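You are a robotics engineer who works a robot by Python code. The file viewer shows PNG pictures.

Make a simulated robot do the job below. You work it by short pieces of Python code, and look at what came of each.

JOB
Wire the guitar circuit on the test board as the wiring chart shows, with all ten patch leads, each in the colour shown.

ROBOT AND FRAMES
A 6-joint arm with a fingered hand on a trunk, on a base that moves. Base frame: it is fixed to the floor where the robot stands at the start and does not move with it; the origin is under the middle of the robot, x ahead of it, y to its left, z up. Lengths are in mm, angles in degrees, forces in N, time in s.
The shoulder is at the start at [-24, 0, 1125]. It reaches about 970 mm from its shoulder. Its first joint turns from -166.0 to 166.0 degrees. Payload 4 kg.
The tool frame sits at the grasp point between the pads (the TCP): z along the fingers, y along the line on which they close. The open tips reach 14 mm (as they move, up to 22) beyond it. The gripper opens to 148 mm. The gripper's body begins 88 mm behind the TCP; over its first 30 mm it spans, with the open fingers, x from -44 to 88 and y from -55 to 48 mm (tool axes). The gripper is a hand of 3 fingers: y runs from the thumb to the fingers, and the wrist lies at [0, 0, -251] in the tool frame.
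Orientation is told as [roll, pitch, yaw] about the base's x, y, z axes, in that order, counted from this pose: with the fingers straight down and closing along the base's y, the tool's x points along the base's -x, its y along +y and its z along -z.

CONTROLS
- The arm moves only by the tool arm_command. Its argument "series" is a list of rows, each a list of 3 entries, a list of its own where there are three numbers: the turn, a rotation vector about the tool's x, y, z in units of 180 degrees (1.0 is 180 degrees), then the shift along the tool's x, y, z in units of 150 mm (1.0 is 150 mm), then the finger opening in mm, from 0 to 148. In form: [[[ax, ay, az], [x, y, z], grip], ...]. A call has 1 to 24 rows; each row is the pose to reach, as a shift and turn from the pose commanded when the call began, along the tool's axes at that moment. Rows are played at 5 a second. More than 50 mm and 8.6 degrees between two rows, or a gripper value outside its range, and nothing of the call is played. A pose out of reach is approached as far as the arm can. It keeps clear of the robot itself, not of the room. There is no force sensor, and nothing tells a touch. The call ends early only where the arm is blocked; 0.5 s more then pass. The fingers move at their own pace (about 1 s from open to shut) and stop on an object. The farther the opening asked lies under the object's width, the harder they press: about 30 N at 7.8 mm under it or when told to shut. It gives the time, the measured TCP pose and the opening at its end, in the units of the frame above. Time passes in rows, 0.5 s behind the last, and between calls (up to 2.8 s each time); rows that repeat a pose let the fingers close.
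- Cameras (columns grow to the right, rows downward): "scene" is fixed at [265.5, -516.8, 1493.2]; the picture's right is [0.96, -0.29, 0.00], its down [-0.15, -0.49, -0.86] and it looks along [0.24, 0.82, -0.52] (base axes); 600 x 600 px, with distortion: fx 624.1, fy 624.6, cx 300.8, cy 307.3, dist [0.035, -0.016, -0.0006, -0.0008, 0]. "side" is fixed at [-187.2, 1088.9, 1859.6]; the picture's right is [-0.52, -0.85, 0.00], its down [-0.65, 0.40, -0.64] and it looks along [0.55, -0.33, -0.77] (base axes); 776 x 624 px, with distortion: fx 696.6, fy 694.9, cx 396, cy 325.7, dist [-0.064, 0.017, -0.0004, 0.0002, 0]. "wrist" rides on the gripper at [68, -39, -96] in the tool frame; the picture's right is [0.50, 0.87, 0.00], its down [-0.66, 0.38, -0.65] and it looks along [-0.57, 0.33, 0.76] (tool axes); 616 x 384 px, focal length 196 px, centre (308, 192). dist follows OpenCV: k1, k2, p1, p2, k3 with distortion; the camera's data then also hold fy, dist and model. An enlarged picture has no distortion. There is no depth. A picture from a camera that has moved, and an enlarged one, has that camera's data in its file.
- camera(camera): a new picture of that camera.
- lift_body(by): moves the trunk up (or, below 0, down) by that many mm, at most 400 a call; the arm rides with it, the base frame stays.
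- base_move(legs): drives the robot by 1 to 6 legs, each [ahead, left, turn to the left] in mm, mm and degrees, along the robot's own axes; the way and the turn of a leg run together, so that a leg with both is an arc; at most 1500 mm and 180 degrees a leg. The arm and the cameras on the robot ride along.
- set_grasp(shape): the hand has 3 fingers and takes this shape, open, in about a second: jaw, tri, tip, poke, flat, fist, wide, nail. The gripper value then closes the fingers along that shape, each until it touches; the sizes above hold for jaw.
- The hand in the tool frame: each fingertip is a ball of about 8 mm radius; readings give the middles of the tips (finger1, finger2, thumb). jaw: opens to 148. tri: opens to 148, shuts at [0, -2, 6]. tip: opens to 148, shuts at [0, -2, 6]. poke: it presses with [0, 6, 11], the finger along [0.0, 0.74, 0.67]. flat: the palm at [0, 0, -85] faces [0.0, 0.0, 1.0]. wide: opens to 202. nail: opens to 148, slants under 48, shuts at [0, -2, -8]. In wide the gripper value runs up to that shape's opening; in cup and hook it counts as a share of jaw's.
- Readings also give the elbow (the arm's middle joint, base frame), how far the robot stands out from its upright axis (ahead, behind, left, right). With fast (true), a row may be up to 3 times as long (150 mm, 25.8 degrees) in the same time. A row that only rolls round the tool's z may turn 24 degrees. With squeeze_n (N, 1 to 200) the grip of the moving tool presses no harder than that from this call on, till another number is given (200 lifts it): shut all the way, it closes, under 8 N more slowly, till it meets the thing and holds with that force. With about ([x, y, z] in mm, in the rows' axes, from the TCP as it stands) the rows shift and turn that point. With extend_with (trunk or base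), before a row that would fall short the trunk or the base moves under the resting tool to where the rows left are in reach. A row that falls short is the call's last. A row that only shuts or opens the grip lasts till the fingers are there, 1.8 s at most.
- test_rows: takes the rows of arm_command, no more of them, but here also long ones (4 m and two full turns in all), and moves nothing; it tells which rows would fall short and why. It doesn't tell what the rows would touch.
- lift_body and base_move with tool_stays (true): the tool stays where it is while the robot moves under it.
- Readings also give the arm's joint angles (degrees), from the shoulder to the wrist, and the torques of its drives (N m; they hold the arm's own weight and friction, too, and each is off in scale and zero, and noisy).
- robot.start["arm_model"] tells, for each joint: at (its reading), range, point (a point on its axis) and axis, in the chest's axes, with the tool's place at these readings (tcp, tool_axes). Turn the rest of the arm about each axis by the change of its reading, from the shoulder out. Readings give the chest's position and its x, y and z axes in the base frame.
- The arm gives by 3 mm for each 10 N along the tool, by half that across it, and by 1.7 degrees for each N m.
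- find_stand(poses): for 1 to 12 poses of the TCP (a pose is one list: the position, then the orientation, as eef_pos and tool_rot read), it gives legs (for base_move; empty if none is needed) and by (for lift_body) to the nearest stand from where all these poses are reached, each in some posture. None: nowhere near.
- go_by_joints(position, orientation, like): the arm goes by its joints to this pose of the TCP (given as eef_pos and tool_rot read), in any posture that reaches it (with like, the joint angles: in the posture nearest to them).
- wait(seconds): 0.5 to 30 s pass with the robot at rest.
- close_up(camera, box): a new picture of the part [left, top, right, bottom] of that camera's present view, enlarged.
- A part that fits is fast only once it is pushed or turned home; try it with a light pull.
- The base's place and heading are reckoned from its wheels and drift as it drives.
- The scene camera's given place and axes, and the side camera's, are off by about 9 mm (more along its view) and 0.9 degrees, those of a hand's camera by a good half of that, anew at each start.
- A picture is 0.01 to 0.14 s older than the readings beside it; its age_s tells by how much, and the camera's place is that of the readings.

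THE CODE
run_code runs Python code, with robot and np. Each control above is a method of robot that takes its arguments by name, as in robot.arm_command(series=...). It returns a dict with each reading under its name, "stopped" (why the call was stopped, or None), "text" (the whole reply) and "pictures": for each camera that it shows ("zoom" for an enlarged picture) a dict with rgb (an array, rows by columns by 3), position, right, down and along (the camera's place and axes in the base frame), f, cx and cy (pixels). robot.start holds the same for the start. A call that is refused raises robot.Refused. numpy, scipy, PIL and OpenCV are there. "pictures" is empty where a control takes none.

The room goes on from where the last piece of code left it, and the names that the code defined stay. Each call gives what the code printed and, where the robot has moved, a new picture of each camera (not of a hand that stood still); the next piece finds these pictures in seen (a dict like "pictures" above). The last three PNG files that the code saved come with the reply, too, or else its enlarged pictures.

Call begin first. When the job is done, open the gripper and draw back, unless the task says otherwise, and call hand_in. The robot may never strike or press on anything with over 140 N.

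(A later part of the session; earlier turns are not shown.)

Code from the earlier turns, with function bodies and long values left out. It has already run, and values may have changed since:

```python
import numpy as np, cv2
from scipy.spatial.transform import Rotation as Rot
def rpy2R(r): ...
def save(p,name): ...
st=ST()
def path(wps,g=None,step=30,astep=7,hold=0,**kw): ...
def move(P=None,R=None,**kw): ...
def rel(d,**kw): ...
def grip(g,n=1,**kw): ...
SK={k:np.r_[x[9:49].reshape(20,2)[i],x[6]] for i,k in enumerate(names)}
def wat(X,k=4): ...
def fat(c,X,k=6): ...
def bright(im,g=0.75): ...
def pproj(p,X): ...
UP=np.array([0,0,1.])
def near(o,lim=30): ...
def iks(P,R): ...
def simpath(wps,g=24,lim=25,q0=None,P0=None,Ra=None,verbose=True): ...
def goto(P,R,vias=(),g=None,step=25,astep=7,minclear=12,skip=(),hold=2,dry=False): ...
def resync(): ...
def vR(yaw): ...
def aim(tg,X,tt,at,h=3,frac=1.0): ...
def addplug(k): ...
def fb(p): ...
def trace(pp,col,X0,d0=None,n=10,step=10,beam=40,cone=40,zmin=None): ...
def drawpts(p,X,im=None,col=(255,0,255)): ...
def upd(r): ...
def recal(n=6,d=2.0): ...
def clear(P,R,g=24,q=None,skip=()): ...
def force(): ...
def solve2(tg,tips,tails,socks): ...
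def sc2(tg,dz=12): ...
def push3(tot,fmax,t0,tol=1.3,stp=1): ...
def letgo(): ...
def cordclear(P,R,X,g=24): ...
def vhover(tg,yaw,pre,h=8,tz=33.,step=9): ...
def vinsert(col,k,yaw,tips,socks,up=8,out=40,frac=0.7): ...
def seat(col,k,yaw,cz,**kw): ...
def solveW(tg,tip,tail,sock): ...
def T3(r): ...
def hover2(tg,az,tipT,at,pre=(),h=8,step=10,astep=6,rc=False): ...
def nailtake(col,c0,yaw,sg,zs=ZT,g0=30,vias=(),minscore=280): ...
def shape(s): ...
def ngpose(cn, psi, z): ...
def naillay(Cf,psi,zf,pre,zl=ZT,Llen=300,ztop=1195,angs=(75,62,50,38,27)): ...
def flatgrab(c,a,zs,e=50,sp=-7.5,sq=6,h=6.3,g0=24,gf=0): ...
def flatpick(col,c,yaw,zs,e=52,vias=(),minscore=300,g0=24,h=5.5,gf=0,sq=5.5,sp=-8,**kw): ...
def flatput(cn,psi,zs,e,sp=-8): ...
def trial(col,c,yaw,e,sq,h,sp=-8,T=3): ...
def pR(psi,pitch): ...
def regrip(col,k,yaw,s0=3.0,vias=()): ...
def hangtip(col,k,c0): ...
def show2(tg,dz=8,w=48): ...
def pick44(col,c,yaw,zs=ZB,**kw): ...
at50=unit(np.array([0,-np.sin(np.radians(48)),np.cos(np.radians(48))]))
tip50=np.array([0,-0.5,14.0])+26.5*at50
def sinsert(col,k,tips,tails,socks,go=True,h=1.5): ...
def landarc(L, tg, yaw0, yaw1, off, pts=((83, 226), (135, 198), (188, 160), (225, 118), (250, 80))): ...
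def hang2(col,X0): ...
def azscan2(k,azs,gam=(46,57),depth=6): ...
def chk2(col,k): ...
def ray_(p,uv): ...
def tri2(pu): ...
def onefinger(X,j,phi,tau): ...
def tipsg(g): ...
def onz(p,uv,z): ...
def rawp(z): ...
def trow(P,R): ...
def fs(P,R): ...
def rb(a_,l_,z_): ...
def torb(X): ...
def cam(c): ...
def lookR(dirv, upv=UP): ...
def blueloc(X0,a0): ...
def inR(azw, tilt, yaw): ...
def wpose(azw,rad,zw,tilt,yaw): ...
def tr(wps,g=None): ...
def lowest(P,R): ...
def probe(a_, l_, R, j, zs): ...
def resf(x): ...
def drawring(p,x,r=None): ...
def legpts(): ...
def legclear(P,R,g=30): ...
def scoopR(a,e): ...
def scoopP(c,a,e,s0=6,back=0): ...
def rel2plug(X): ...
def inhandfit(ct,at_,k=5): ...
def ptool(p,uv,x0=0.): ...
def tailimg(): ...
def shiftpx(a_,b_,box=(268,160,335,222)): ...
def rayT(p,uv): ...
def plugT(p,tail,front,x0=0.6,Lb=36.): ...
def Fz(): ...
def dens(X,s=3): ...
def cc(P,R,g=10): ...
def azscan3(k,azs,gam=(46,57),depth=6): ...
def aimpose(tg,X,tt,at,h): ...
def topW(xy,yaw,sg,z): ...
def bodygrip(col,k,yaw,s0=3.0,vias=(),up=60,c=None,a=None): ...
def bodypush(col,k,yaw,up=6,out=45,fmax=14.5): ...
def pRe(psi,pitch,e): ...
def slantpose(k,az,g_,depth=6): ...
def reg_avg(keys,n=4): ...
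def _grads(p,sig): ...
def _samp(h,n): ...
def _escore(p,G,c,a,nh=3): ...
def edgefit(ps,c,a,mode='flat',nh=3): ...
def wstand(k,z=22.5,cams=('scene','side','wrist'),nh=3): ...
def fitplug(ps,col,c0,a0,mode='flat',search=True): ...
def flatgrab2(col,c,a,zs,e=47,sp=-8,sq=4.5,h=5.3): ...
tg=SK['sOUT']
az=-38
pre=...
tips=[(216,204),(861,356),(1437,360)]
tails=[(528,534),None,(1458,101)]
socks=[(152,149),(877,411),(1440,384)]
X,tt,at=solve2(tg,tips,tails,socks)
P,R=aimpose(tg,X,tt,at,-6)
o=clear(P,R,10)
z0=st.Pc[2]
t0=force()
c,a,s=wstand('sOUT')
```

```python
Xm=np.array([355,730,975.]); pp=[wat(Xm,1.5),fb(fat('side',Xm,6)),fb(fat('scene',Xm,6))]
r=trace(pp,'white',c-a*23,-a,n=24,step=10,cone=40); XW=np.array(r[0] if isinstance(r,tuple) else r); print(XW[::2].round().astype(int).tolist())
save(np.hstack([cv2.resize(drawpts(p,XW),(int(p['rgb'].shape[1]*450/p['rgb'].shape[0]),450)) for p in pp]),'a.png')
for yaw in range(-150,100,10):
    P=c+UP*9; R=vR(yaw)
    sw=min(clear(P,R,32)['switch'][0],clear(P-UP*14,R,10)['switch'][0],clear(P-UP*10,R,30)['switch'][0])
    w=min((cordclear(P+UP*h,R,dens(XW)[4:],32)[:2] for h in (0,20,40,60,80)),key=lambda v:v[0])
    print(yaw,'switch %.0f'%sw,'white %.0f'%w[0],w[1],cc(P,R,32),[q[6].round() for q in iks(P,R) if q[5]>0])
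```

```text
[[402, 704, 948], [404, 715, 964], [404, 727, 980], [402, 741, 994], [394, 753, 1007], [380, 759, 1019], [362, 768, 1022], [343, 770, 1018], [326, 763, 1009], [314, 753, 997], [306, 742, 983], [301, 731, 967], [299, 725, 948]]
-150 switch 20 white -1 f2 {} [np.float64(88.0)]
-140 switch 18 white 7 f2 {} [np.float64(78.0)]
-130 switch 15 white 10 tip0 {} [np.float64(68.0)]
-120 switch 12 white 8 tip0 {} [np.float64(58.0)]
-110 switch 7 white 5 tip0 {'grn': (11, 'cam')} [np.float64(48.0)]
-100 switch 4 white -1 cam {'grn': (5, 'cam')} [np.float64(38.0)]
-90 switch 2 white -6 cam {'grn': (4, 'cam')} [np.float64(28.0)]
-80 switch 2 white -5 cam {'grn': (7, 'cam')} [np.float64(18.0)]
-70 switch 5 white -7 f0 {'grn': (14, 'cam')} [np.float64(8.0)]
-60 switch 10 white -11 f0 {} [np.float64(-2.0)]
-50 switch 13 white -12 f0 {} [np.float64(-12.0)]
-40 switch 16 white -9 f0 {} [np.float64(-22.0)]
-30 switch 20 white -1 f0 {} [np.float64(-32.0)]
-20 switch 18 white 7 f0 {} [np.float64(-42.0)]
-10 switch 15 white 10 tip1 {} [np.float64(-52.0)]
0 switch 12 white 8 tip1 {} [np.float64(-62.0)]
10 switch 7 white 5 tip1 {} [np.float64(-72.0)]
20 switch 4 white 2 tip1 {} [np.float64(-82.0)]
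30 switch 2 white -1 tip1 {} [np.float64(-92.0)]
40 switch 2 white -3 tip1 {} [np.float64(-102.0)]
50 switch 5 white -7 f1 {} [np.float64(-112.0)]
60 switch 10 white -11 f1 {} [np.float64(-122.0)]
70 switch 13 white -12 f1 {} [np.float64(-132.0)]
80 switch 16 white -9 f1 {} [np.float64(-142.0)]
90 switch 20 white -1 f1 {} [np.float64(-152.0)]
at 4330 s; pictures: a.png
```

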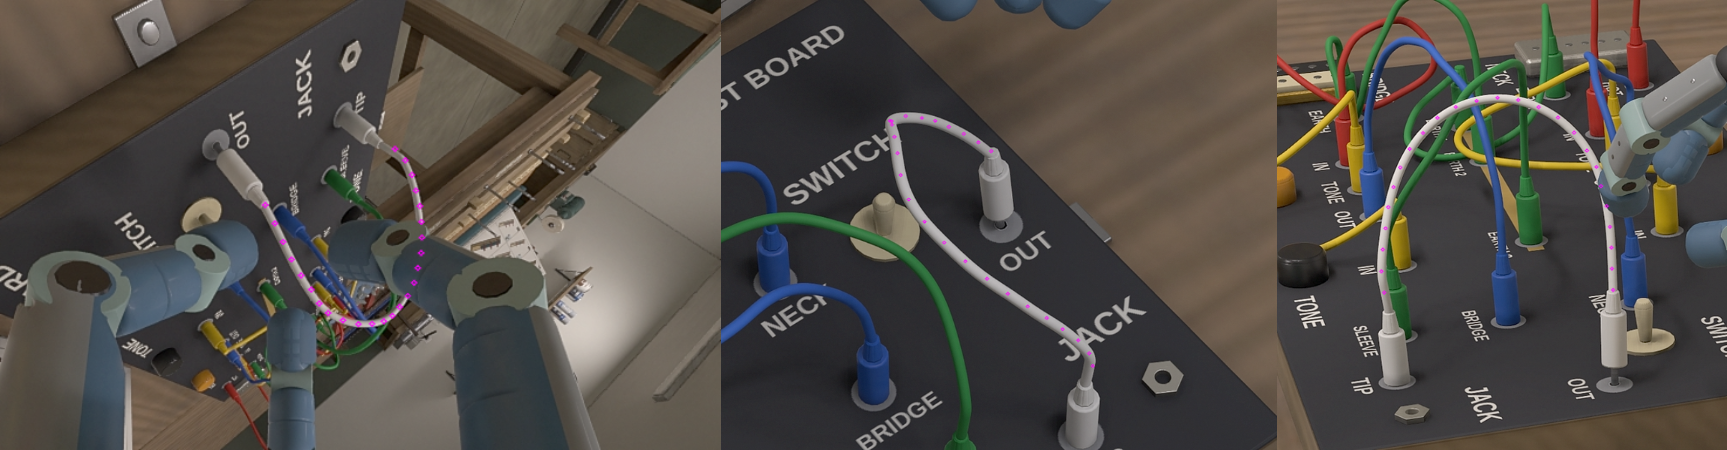

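```python
yaw=-12
move(st.Pc+[8,-15,60],step=12,hold=1)
bodygrip('white','sOUT',yaw,vias=[[415,680,1070]],up=95,c=c,a=a)
c,a,s=bodypush('white','sOUT',yaw)
```

```text
ok end q [  1.4   17.38   0.    99.18   0.23  55.59 -49.96] {}
recal [-1.11 -1.76  0.39] [0.31 0.45 0.54] [ 0.1  -0.02  0.16] [0. 0. 0.]
again [ 2.3  2.1 22.3] [-0.09 -0.07 -0.99] 125
shut [[8.7, 5.5, 2.0], [-10.0, 5.9, 3.3], [-0.4, -13.1, 4.4]]
tips centre off [ 2.5  1.1 29.2]
2:3 4:4 6:5 8:7 10:9 12:11 14:9 16:9 18:16 [[9.1, 4.6, 3.1], [-10.1, 5.1, 2.2], [-0.4, -13.1, 4.4]]
sOUT centre [ 0.7 -0.1 13.6] axis [ 0.03  0.03 -1.  ] score 143
at 4356 s; pictures: scene, wrist, side, c.png, b.png
```

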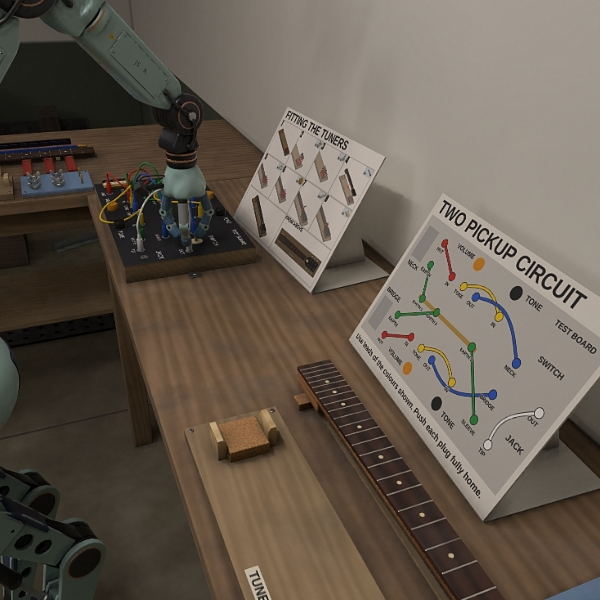

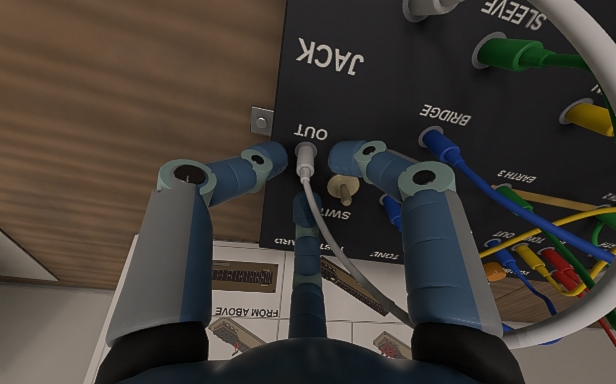

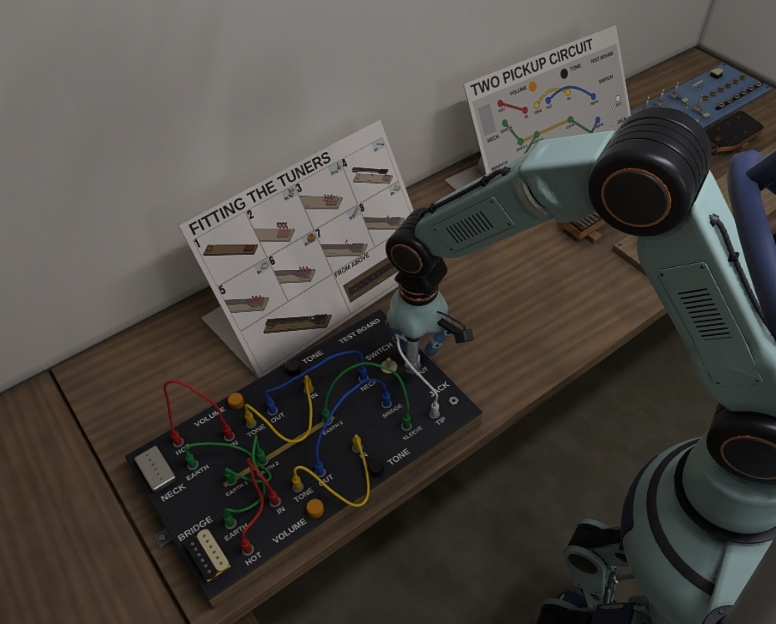

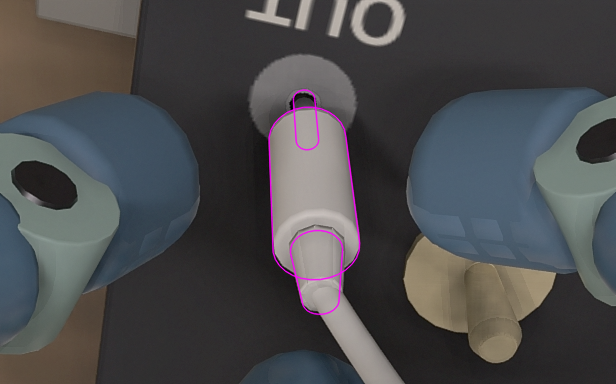

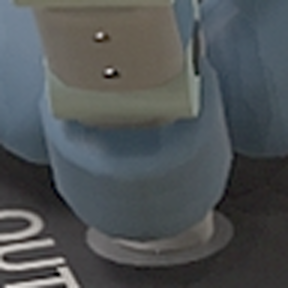

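```python
seat('white','sOUT',yaw,14.5,up=4,out=85); addplug('sOUT')
```

```text
clear {}
  ok end q [  1.56  24.29   0.   103.88   0.31  43.98 -50.21] {'switch': (21.9, 'tip1')}
err [ 0.3  0.5 -1.3]
shut [[7.4, 5.4, 6.3], [-7.9, 5.6, 5.6], [-0.3, -8.0, 5.6]]
-0.2:3 -0.4:8 -0.7:11 0.1:15 -0.2:17 -1.1:23 [[7.1, 2.8, 5.1], [-7.4, 5.4, 6.1], [-0.4, -7.6, 5.2]]
open [[21.3, 13.2, 5.9], [-21.6, 13.2, 6.6], [0.0, -25.4, 5.4]] [-0.   1.9 -0.4]
sOUT centre [ 0.84 -0.18 13.46] axis [-0.    0.01 -1.  ] score 170
at 4370 s; pictures: scene, wrist, side, a.png
```

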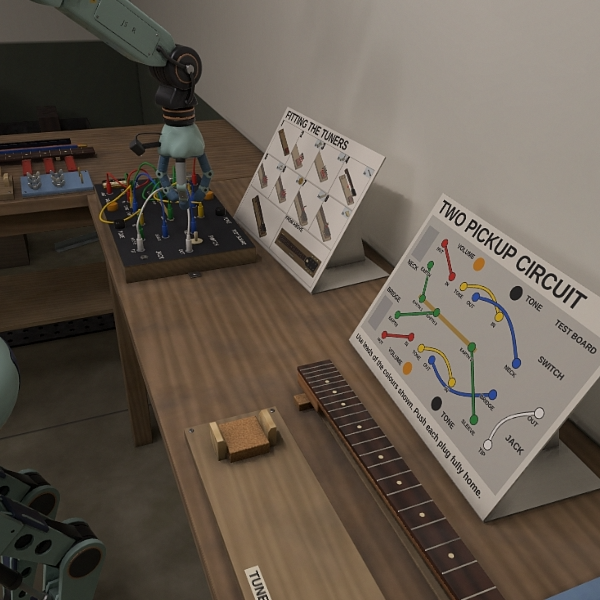

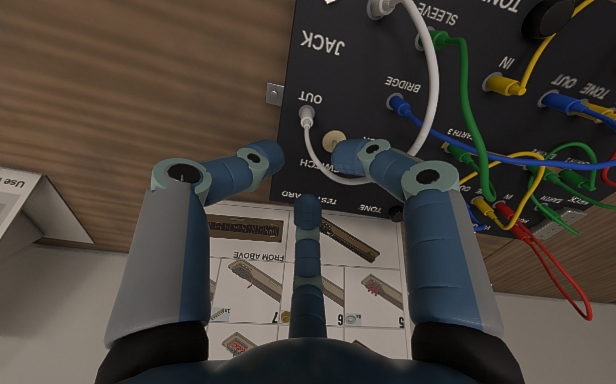

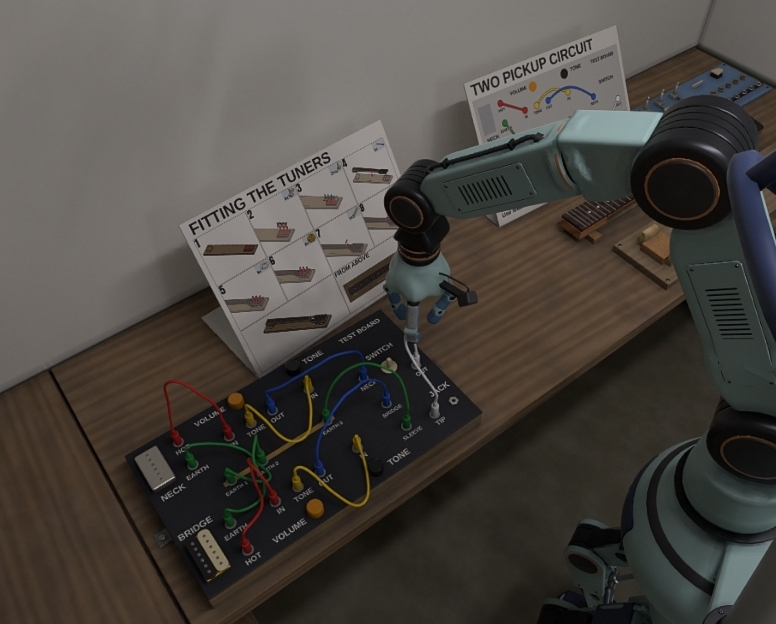

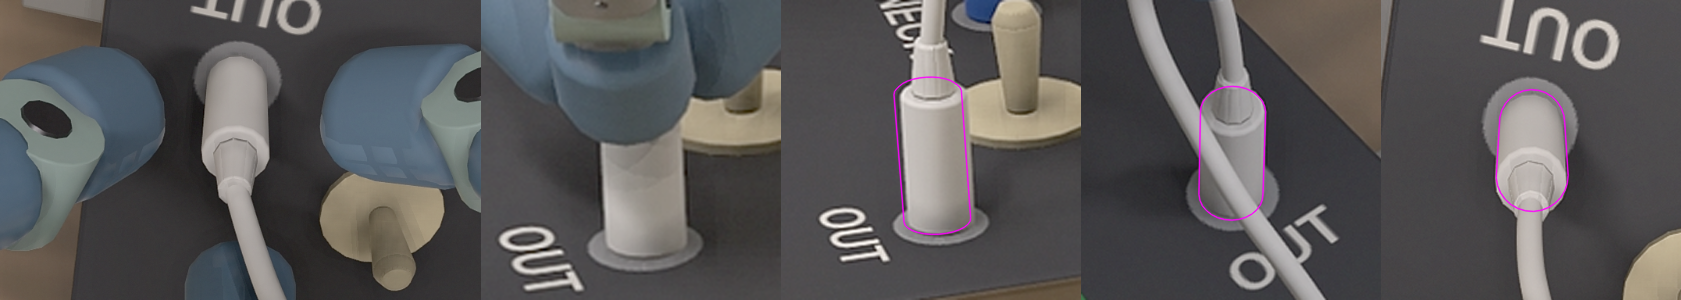

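```python
rel([0,-10,90],step=12,hold=1)
goto([380,480,1180],rpy2R([0,10,-25]),g=140)
PAIRS=[('red','nHOT','nIN'),('red','bHOT','bIN'),('green','bEARTH','E2'),('green','nEARTH','E1'),('yellow','nTONE','ntIN'),('yellow','bTONE','btIN'),('blue','nOUT','sNECK'),('blue','bOUT','sBRIDGE'),('green','E3','SLEEVE'),('white','sOUT','TIP')]
rows=[[],[]]
for col,k1,k2 in PAIRS:
    for k in (k1,k2):
        tg=SK[k]; X=tg+[0,0,14]; pp=[fb(fat('scene',X,6)),fb(fat('side',X,6))]
        c,a,s=fitplug(pp,col,tg+[0,0,13.3],-UP,'free',search=False); print('%-7s %-8s'%(col,k),(c-tg).round(1),a,round(s))
        for j,p in enumerate(pp):
            w=int(26*p['f']/np.linalg.norm(X-p['position'])); uv=pproj(p,X).round().astype(int)
            im=np.pad(bright(p,0.6),((w,w),(w,w),(0,0)))[uv[1]:uv[1]+2*w,uv[0]:uv[0]+2*w]; im=np.ascontiguousarray(cv2.resize(im,(260,260),interpolation=cv2.INTER_CUBIC)[:,45:215])
            cv2.putText(im,k,(3,16),cv2.FONT_HERSHEY_SIMPLEX,0.55,(0,255,255),1,cv2.LINE_AA); rows[j].append(im)
for j,n in enumerate(('a.png','b.png')): save(np.vstack([np.hstack(rows[j][:10]),np.hstack(rows[j][10:])]),n)
z=robot.close_up(camera='scene',box=[335,185,600,530])['pictures']['zoom']; save(z['rgb'],'c.png')
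```

```text
ok end q [ 33.34   5.46   0.    93.06   7.93  84.35 -70.33] {}
red     nHOT     [-0.   0.2 13.6] [-0.    0.01 -1.  ] 346
red     nIN      [-0.2  0.1 13.6] [-0.    0.02 -1.  ] 153
red     bHOT     [-0.5 -0.3 13.7] [ 0.01  0.01 -1.  ] 345
red     bIN      [-0.8  0.4 14.3] [ 0.02 -0.01 -1.  ] 135
green   bEARTH   [ 2.8 -1.2 22.3] [ 0.67 -0.17 -0.73] 98
green   E2       [ 0.2  0.2 13. ] [-0.02  0.03 -1.  ] 104
green   nEARTH   [-0.4  0.1 13.5] [-0.    0.01 -1.  ] 295
green   E1       [-1.6  0.1 16.7] [-0.08  0.02 -1.  ] 168
yellow  nTONE    [-0.6  0.2 15.3] [-0.04  0.01 -1.  ] 120
yellow  ntIN     [ 0.3 -0.1 13.3] [ 0.01  0.01 -1.  ] 324
yellow  bTONE    [-0.4  0.1 14.3] [-0.01  0.01 -1.  ] 156
yellow  btIN     [-0.1 -0.3 13.1] [ 0.02 -0.01 -1.  ] 192
blue    nOUT     [-0.3  0.1 13.6] [-0.04  0.01 -1.  ] 283
blue    sNECK    [ 0.2 -0.  13.9] [-0.01  0.   -1.  ] 304
blue    bOUT     [-0.4  0.  15.2] [-0.04  0.02 -1.  ] 288
blue    sBRIDGE  [ 0.1 -0.3 13.3] [-0.  0. -1.] 331
green   E3       [ 0.3 -0.2 13.3] [ 0. -0. -1.] 277
green   SLEEVE   [ 0.2 -0.5 13.5] [-0.    0.02 -1.  ] 175
white   sOUT     [ 0.7 -0.5 13.6] [-0.02 -0.01 -1.  ] 122
white   TIP      [ 0.2 -0.8 12.9] [ 0.01 -0.01 -1.  ] 127
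at 4374 s; pictures: scene, wrist, side, a.png, b.png, c.png
```

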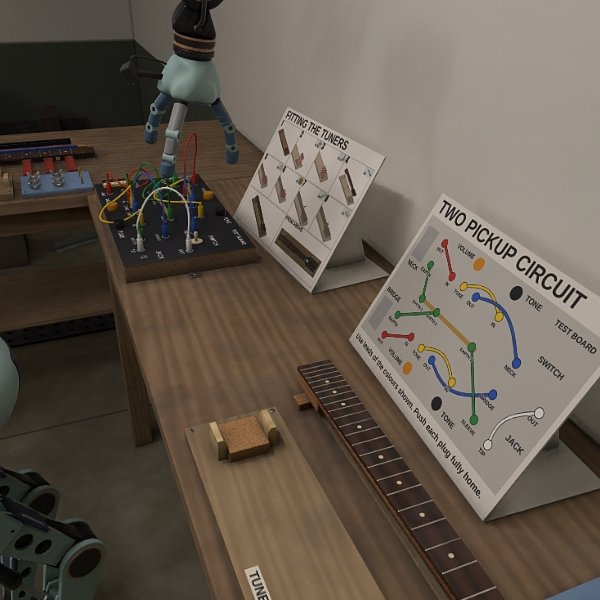

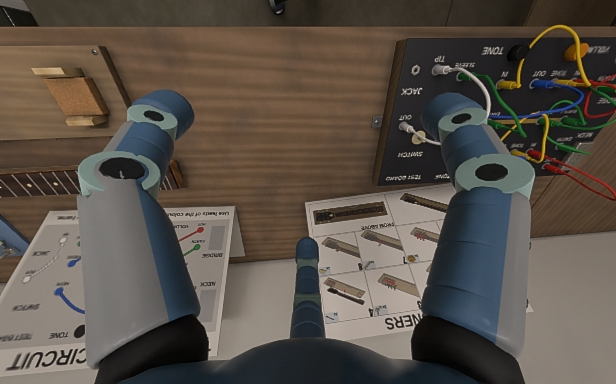

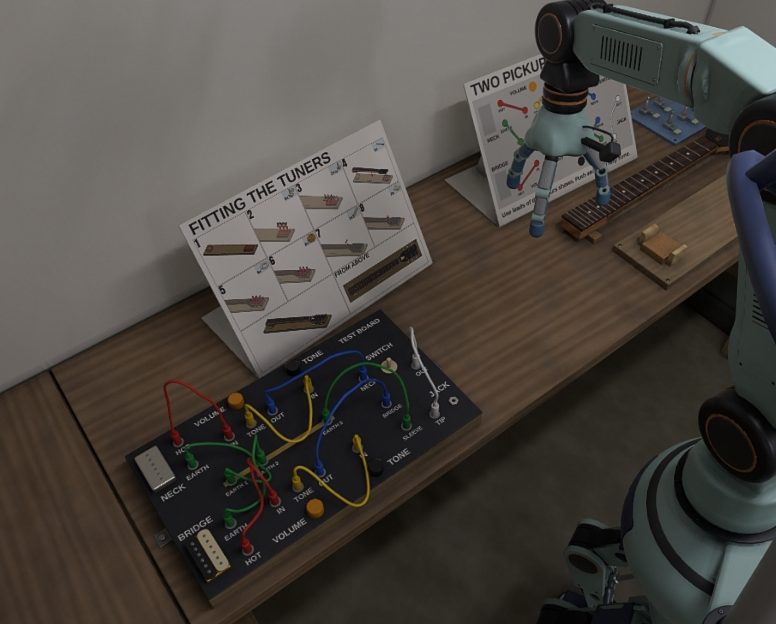

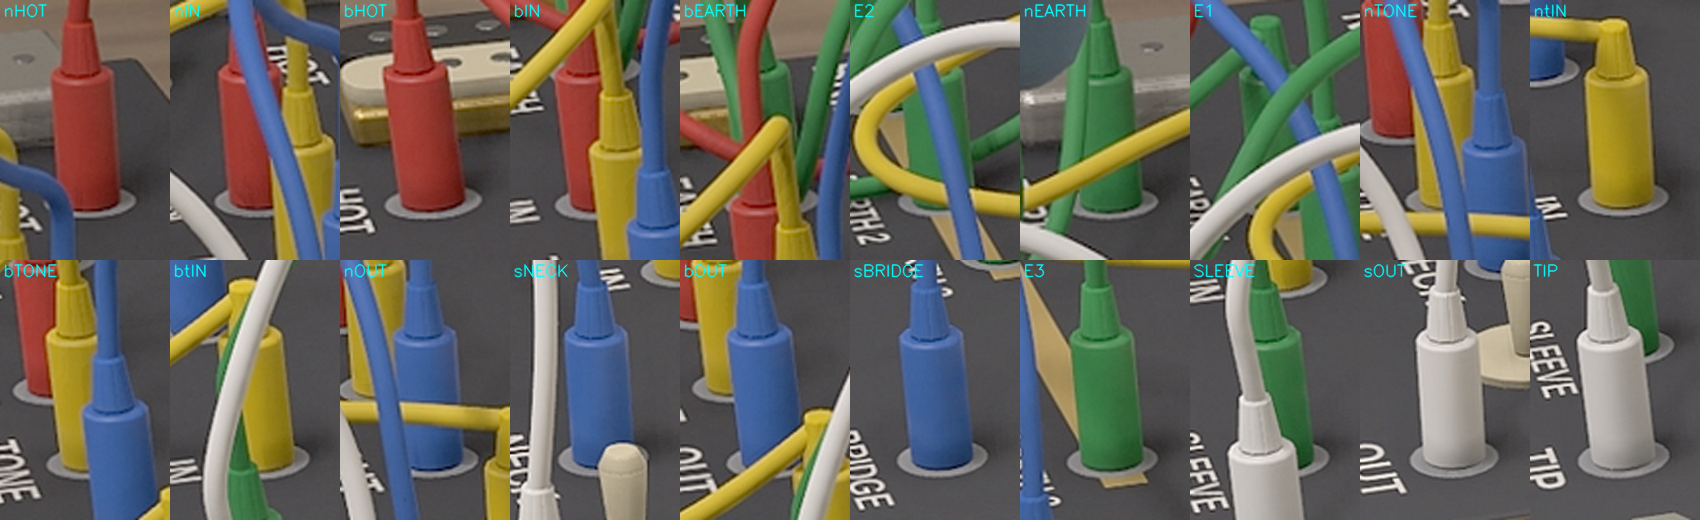

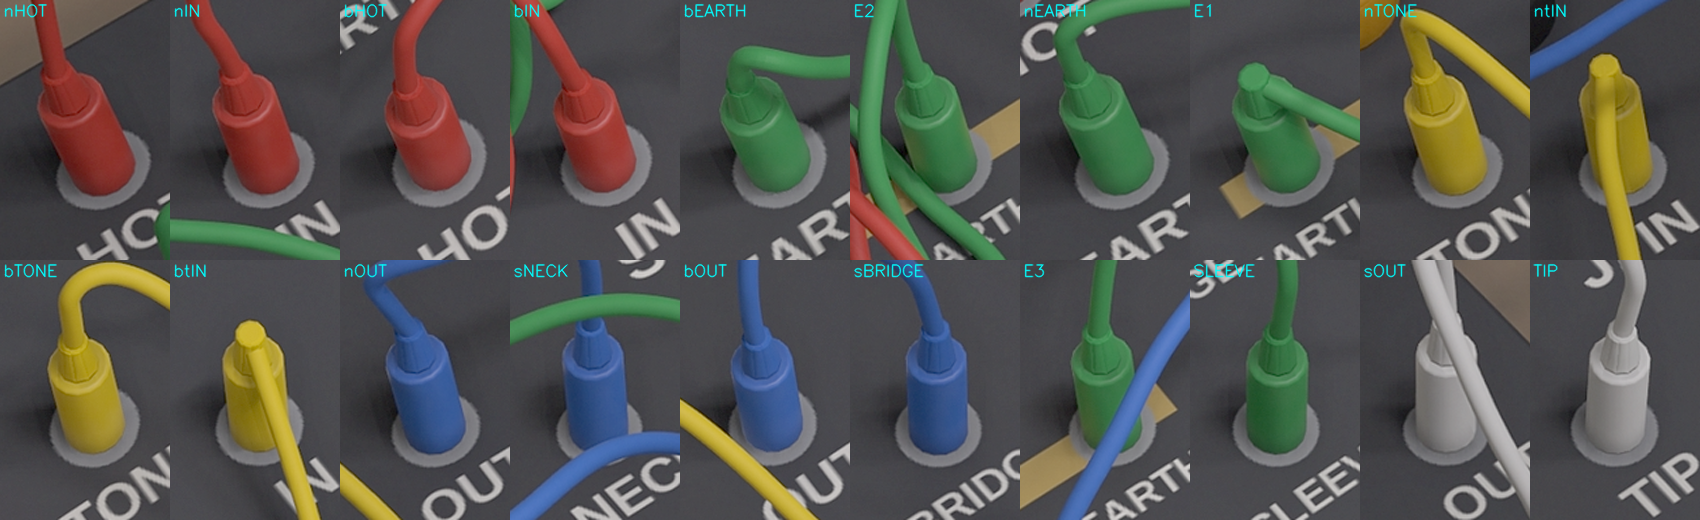

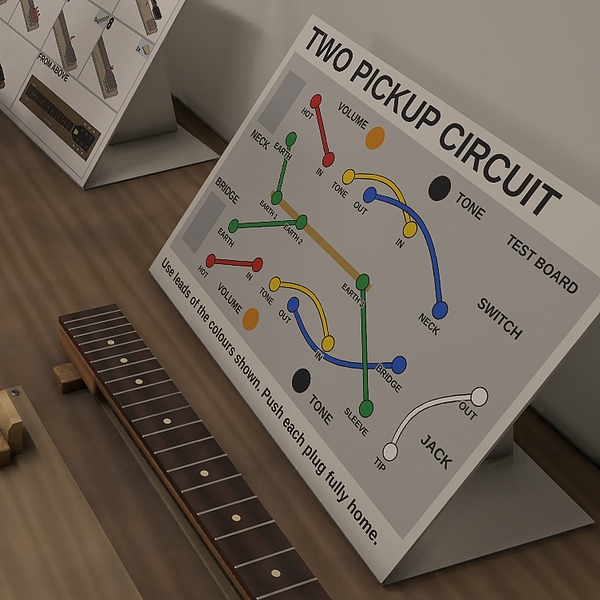

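```python
Rl=rpy2R([0,0,-30]); Rl=Rot.from_euler('y',-45,degrees=True).as_matrix()@Rl; print(Rl[:,2])
Pl=np.array([150,1010,1040.])
print(near(clear(Pl,Rl,140),80),[q.round() for q in iks(Pl,Rl)])
W=[(np.array([250,750,1170.]),rpy2R([0,0,-30])),(np.array([160,950,1130.]),Rot.from_euler('y',-30,degrees=True).as_matrix()@rpy2R([0,0,-30])),(Pl,Rl)]
ok,q,w,qs=simpath(W,140); print(ok,w); print(tr(W))
```

```text
[ 0.71  0.   -0.71]
{} [array([-61.,  32.,   0.,  93., -59.,  67.,  62.]), array([ -61.,   32.,    0.,   93.,  121.,  -67., -118.])]
  ok end q [-60.54  31.81   0.    93.06 -58.55  67.16  62.19] {}
True {'table': (np.float64(227.8), 'f1'), 'board': (np.float64(146.2), 'f0'), 'tchart': (np.float64(286.6), 'tip1'), 'cchart': (np.float64(344.9), 'tip1'), 'knobs': (np.float64(141.0), 'tip2'), 'switch': (np.float64(241.4), 'tip1'), 'pickups': (np.float64(138.1), 'tip0'), 'neck': (np.float64(365.3), 'tip2'), 'jig': (np.float64(380.0), 'tip2'), 'plugs': (np.float64(129.8), 'tip0'), 'tedge': (np.float64(156.1), 'tip0')}
every row is in reach
at 4374 s; pictures: scene, wrist, side
```

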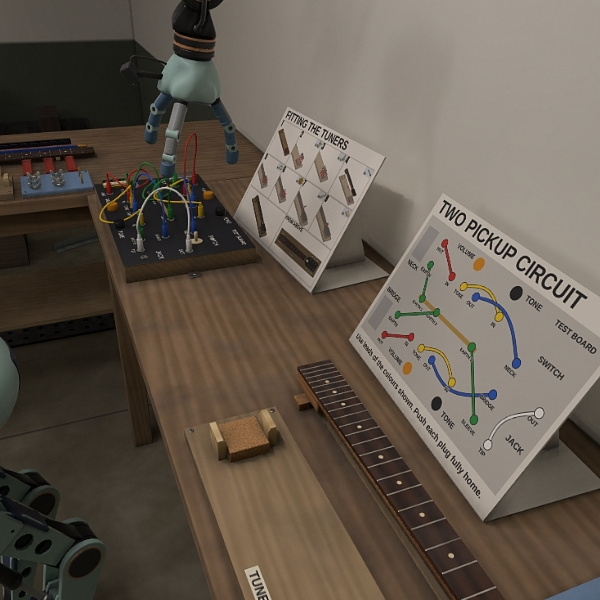

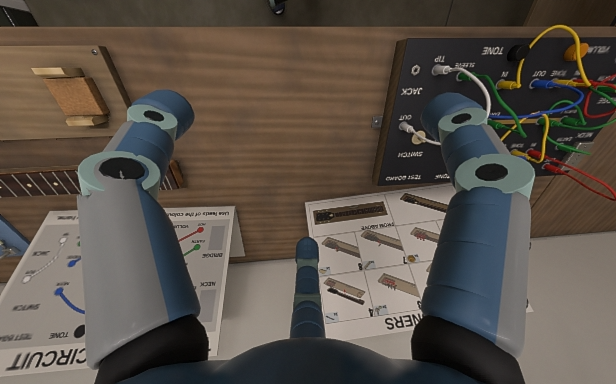

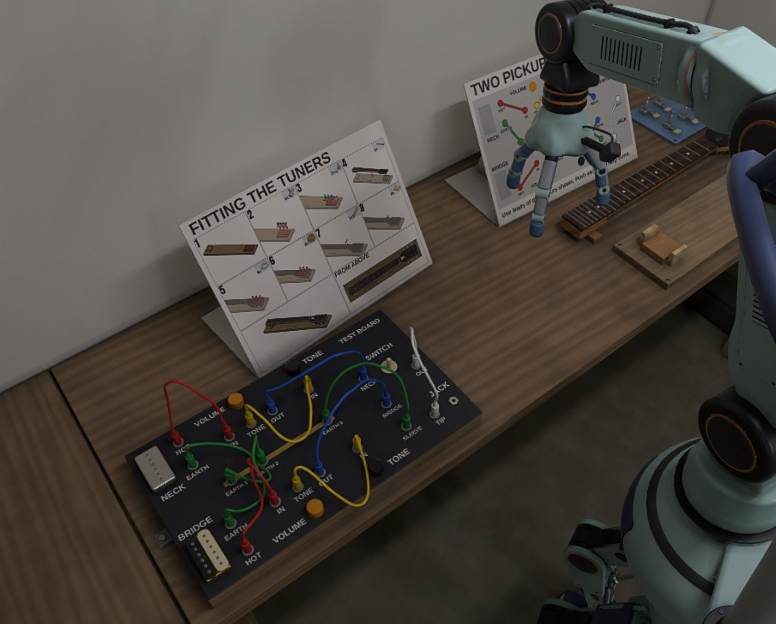

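```python
path(W,step=20,astep=6,hold=2); recal(2)
def lowviews(keys,name):
    ims=[]
    for k in keys:
        X=SK[k]+[0,0,14]; p=wat(X,6); w=int(26*p['f']/np.linalg.norm(X-p['position'])); uv=pproj(p,X).round().astype(int)
        im=np.pad(bright(p,0.6),((w,w),(w,w),(0,0)))[uv[1]:uv[1]+2*w,uv[0]:uv[0]+2*w]; im=cv2.resize(im,(330,330),interpolation=cv2.INTER_CUBIC)[::-1,::-1]
        im=np.ascontiguousarray(im[:,40:290]); cv2.putText(im,k,(3,16),cv2.FONT_HERSHEY_SIMPLEX,0.55,(0,255,255),1,cv2.LINE_AA); ims.append(im)
    n=(len(ims)+1)//2; ims+=[ims[0]*0]*(2*n-len(ims)); save(np.vstack([np.hstack(ims[:n]),np.hstack(ims[n:])]),name)
lowviews(['bHOT','bEARTH','bIN','bTONE','bOUT','btIN','E1','E2','nEARTH','nIN','nTONE','nOUT','nHOT','ntIN'],'a.png')
```

```text
recal [ 0.87  2.05 -1.35] [0.4  0.55 0.3 ] [-0.06  0.26 -0.27] [0. 0. 0.]
at 4383 s; pictures: scene, wrist, side, a.png
```

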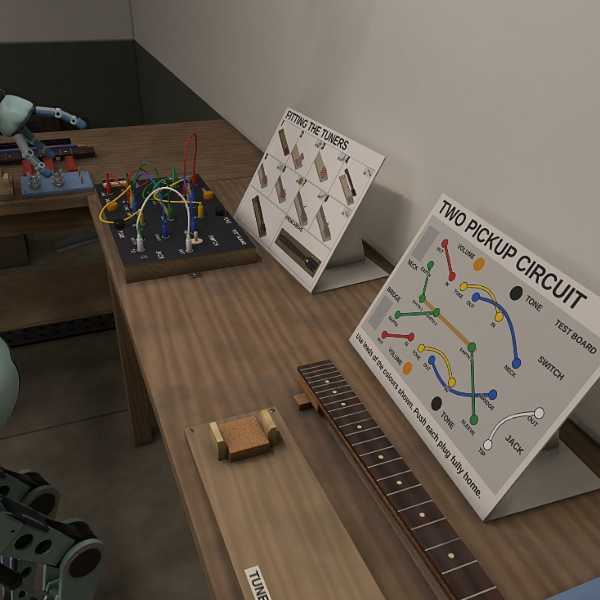

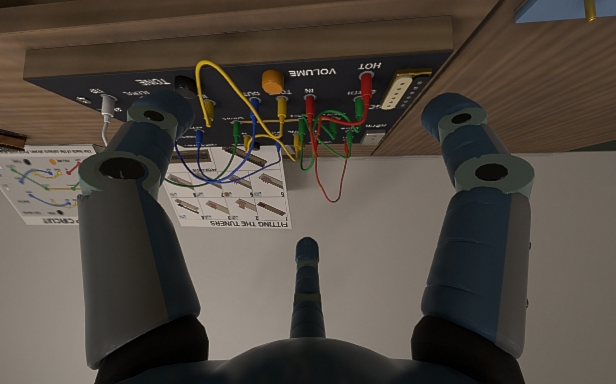

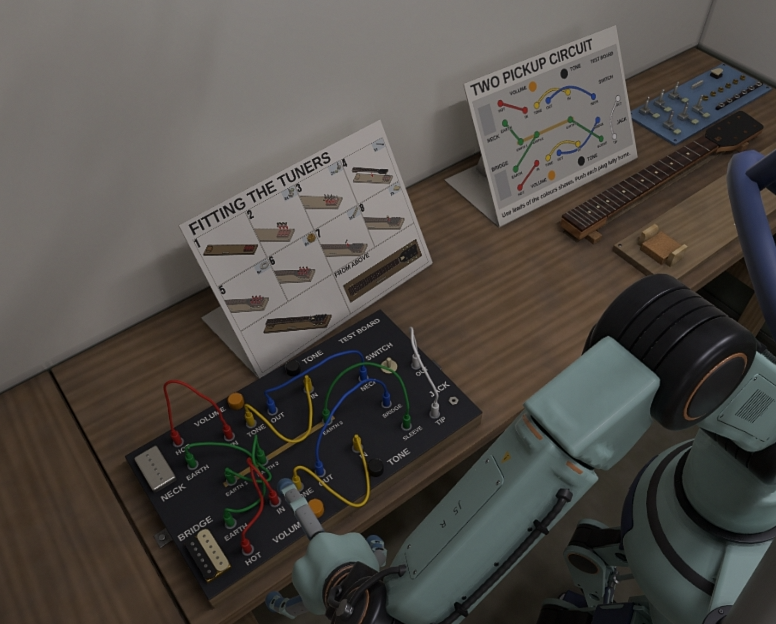

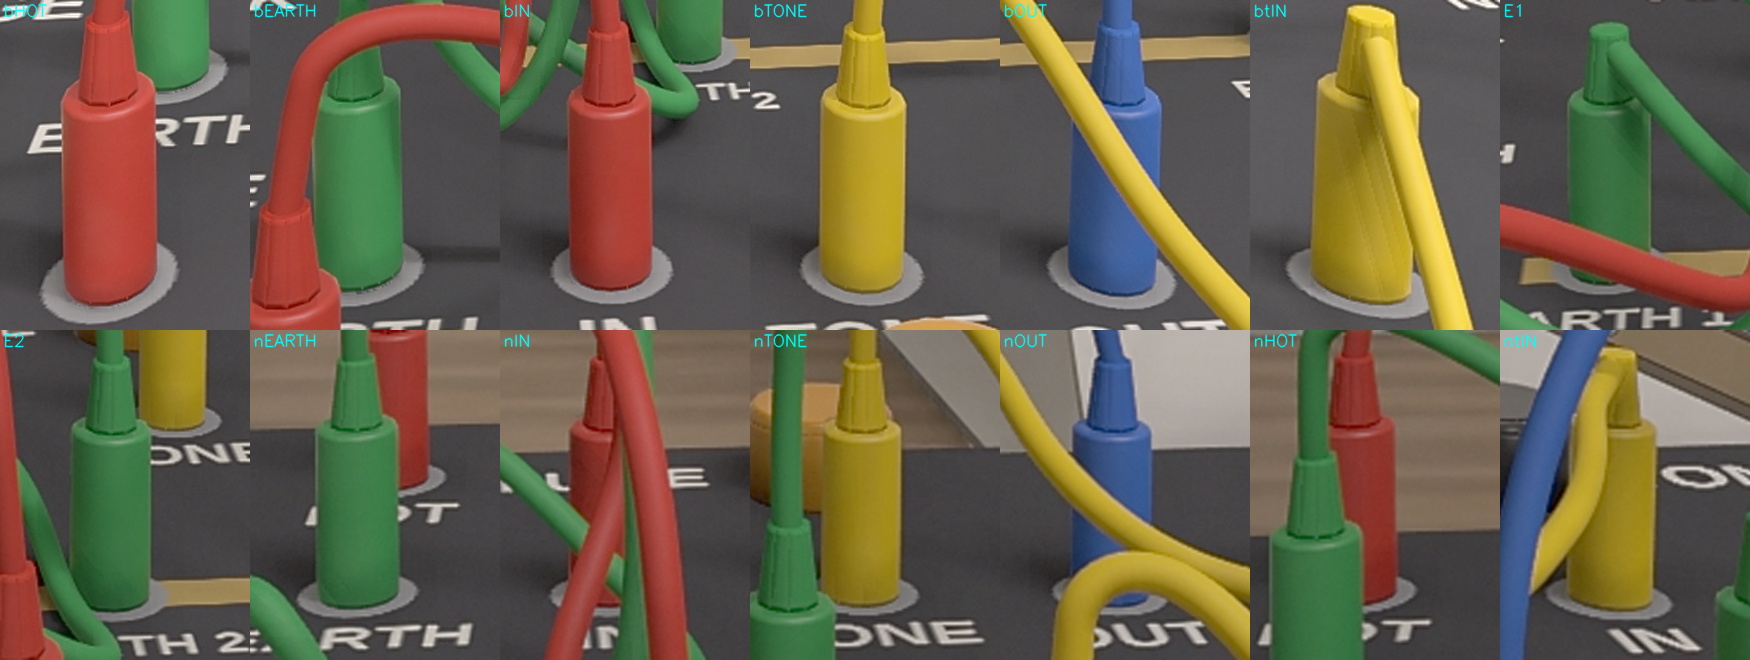

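```python
P2=np.array([175,820,1045.]); print(near(clear(P2,Rl,140),90),[q.round() for q in iks(P2,Rl)],tr([(P2,Rl)]))
path([(P2,Rl)],step=20,astep=6,hold=2)
lowviews(['E3','sBRIDGE','sNECK','SLEEVE','TIP','sOUT'],'a.png')
path([(np.array([200,850,1160.]),Rot.from_euler('y',-15,degrees=True).as_matrix()@rpy2R([0,0,-30]))],step=20,astep=6,hold=1)
goto([340,980,1170],rpy2R([0,15,-25]),g=140)
p=wat(np.array([360,1020,920.]),2.4); save(cv2.resize(bright(p,0.7)[::-1,::-1],None,fx=2,fy=2,interpolation=cv2.INTER_CUBIC),'b.png')
```

```text
{} [array([-56.,   8.,   0., 131., -67.,  58.,  75.]), array([ -56.,    8.,    0.,  131.,  113.,  -58., -105.])] would fall short: row 1 (row 1: the arm would meet the robot's body; short by 60.0 mm and 0.0 degrees; another posture of the arm reaches the last pose; with extend_with the robot looks for a place from which the rows are in reach)
t: 4384.5
eef_pos: [169.5, 876.7, 1042.3]
tool_rot: [26.9, -37.9, -39.4]
finger_gap: 140.3
shape: tri
fingertips: [[67.2, 38.5, 6.2], [-67.0, 39.3, 6.5], [-0.4, -77.8, 5.5]]
joint angles: [-58.1, 15.4, 0.0, 120.5, -64.8, 60.4, 72.2]
joint torques: [-1.86, -12.75, 0.39, -6.69, -0.49, 0.48, -0.11]
elbow: [7.9, 624.4, 1458.1]
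out of reach, approached as far as the arm can: row 8 (row 8: the arm would meet the robot's body; short by 22.0 mm and 0.0 degrees)
joints allow a turn about the tool's z of: [100.0, -240.0]
trunk travel left (down, up): [-271.0, 46.0]
robot x, y, heading: [-20.2, 476.3, 29.4]
stands out: [424.0, 281.0, 403.0, 260.0]
chest position: [-64.2, 451.3, 1126.9]
chest axes: [[0.8622, 0.4878, -0.1367], [-0.4924, 0.8703, -0.0001], [0.1189, 0.0674, 0.9906]]
Traceback (most recent call last):
  File "code419", line 3, in <module>
    path([(P2,Rl)],step=20,astep=6,hold=2)
    ~~~~^^^^^^^^^^^^^^^^^^^^^^^^^^^^^^^^^^
RuntimeError: move fell short
at 4385 s; pictures: scene, wrist, side
```

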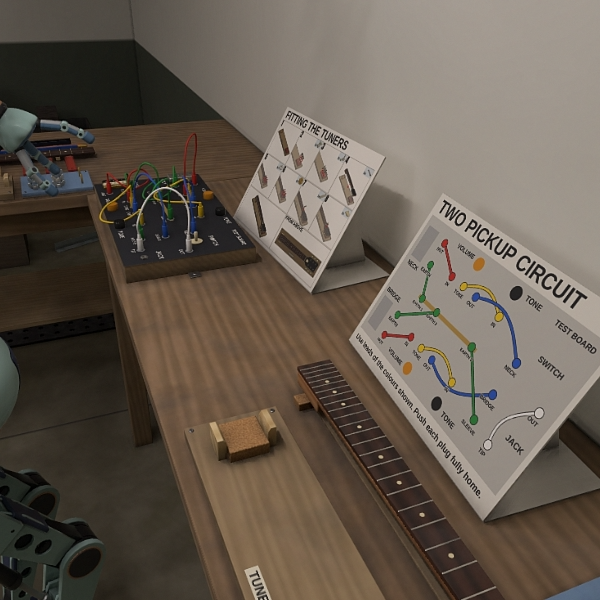

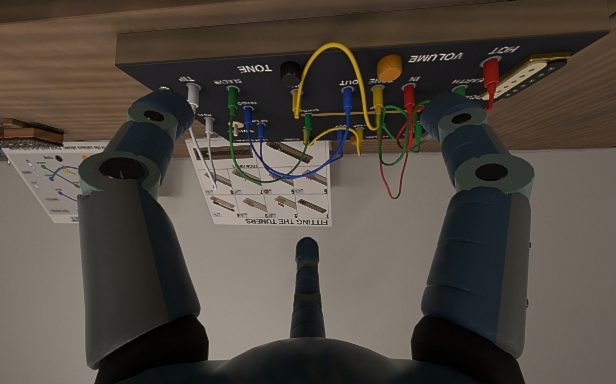

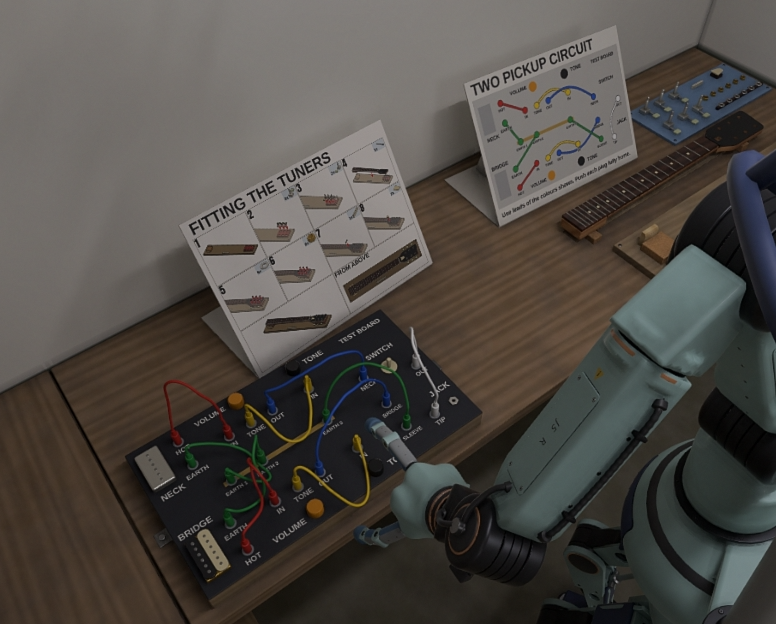

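```python
resync()
lowviews(['E3','sBRIDGE','sNECK','SLEEVE','TIP','sOUT'],'a.png')
Wb=[(np.array([165,950,1050.]),Rl),(np.array([175,960,1140.]),Rot.from_euler('y',-28,degrees=True).as_matrix()@rpy2R([0,0,-30])),(np.array([330,960,1180.]),rpy2R([0,12,-25]))]
print(tr(Wb)); ok,q,w,qs=simpath(Wb,140); print(ok,{k:round(v[0]) for k,v in w.items()})
```

```text
every row is in reach
  ok end q [-20.39  36.32   0.    42.91   8.91  96.48 -14.38] {}
True {'table': 233, 'board': 146, 'tchart': 258, 'cchart': 657, 'knobs': 130, 'switch': 292, 'pickups': 157, 'neck': 561, 'jig': 451, 'plugs': 136, 'tedge': 158}
at 4385 s; pictures: scene, wrist, side, a.png
```

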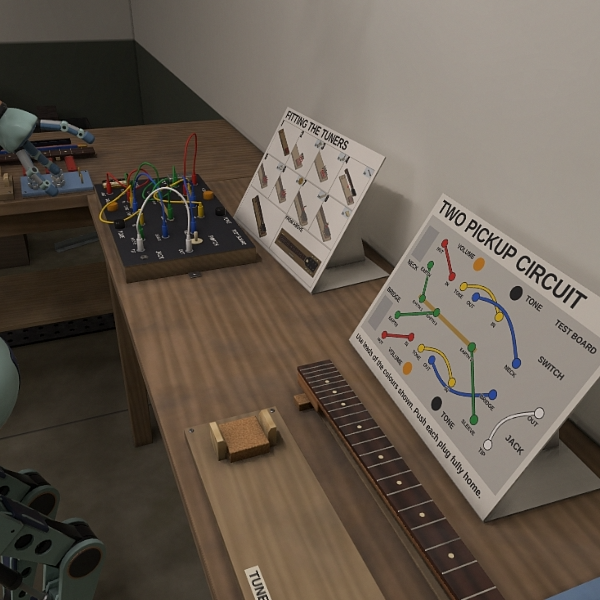

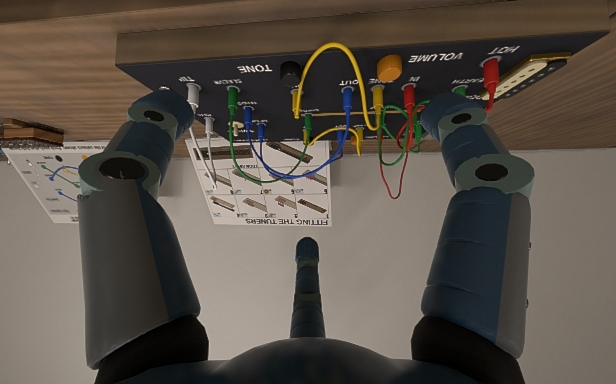

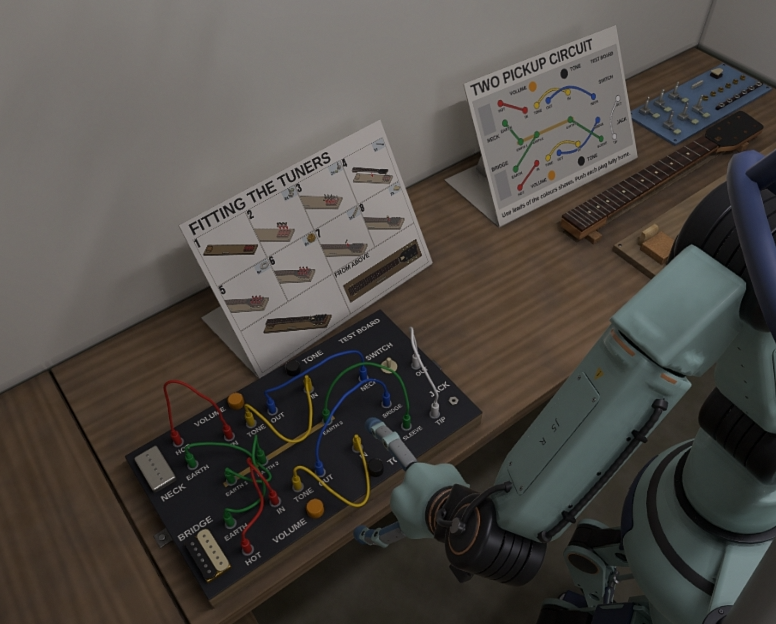

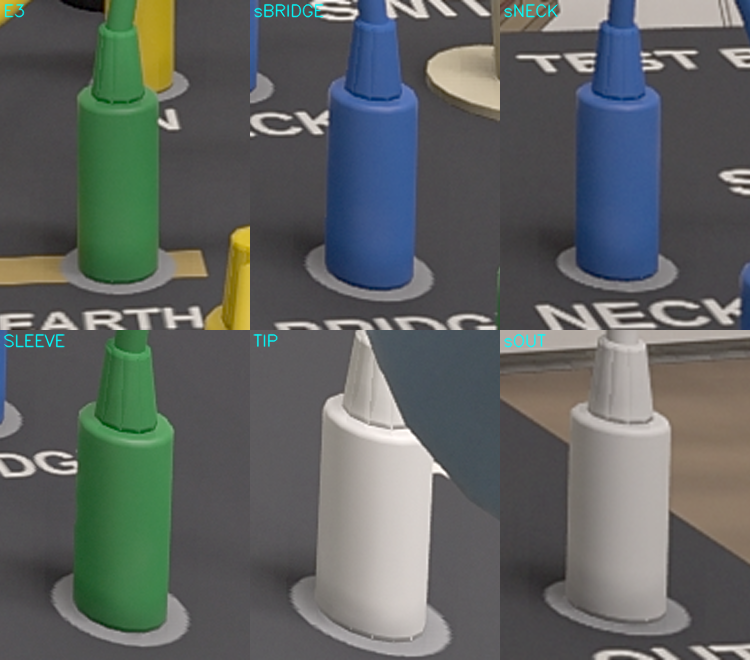

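```python
path(Wb,step=18,astep=6,hold=2)
p=wat(np.array([360,1030,920.]),2.6); save(cv2.resize(bright(p,0.7)[::-1,::-1],None,fx=2,fy=2,interpolation=cv2.INTER_CUBIC),'b.png')
Wr=[(np.array([330,750,1190.]),rpy2R([0,10,-25])),(np.array([310,500,1190.]),rpy2R([0,5,-25]))]
t=tr(Wr); print(t); assert 'every row' in t
path(Wr,step=22,astep=6,hold=2); grip(148,3); upd(robot.wait(seconds=3))
z=fb(fat('side',np.array([370,900,930.]),1.9)); save(cv2.resize(bright(z,0.7),None,fx=1.6,fy=1.6,interpolation=cv2.INTER_CUBIC),'a.png')
print(st.r['eef_pos'], st.r['finger_gap'])
```

```text
every row is in reach
[310.2, 500.9, 1190.9] 147.8
at 4398 s; pictures: scene, wrist, side, b.png, a.png
```

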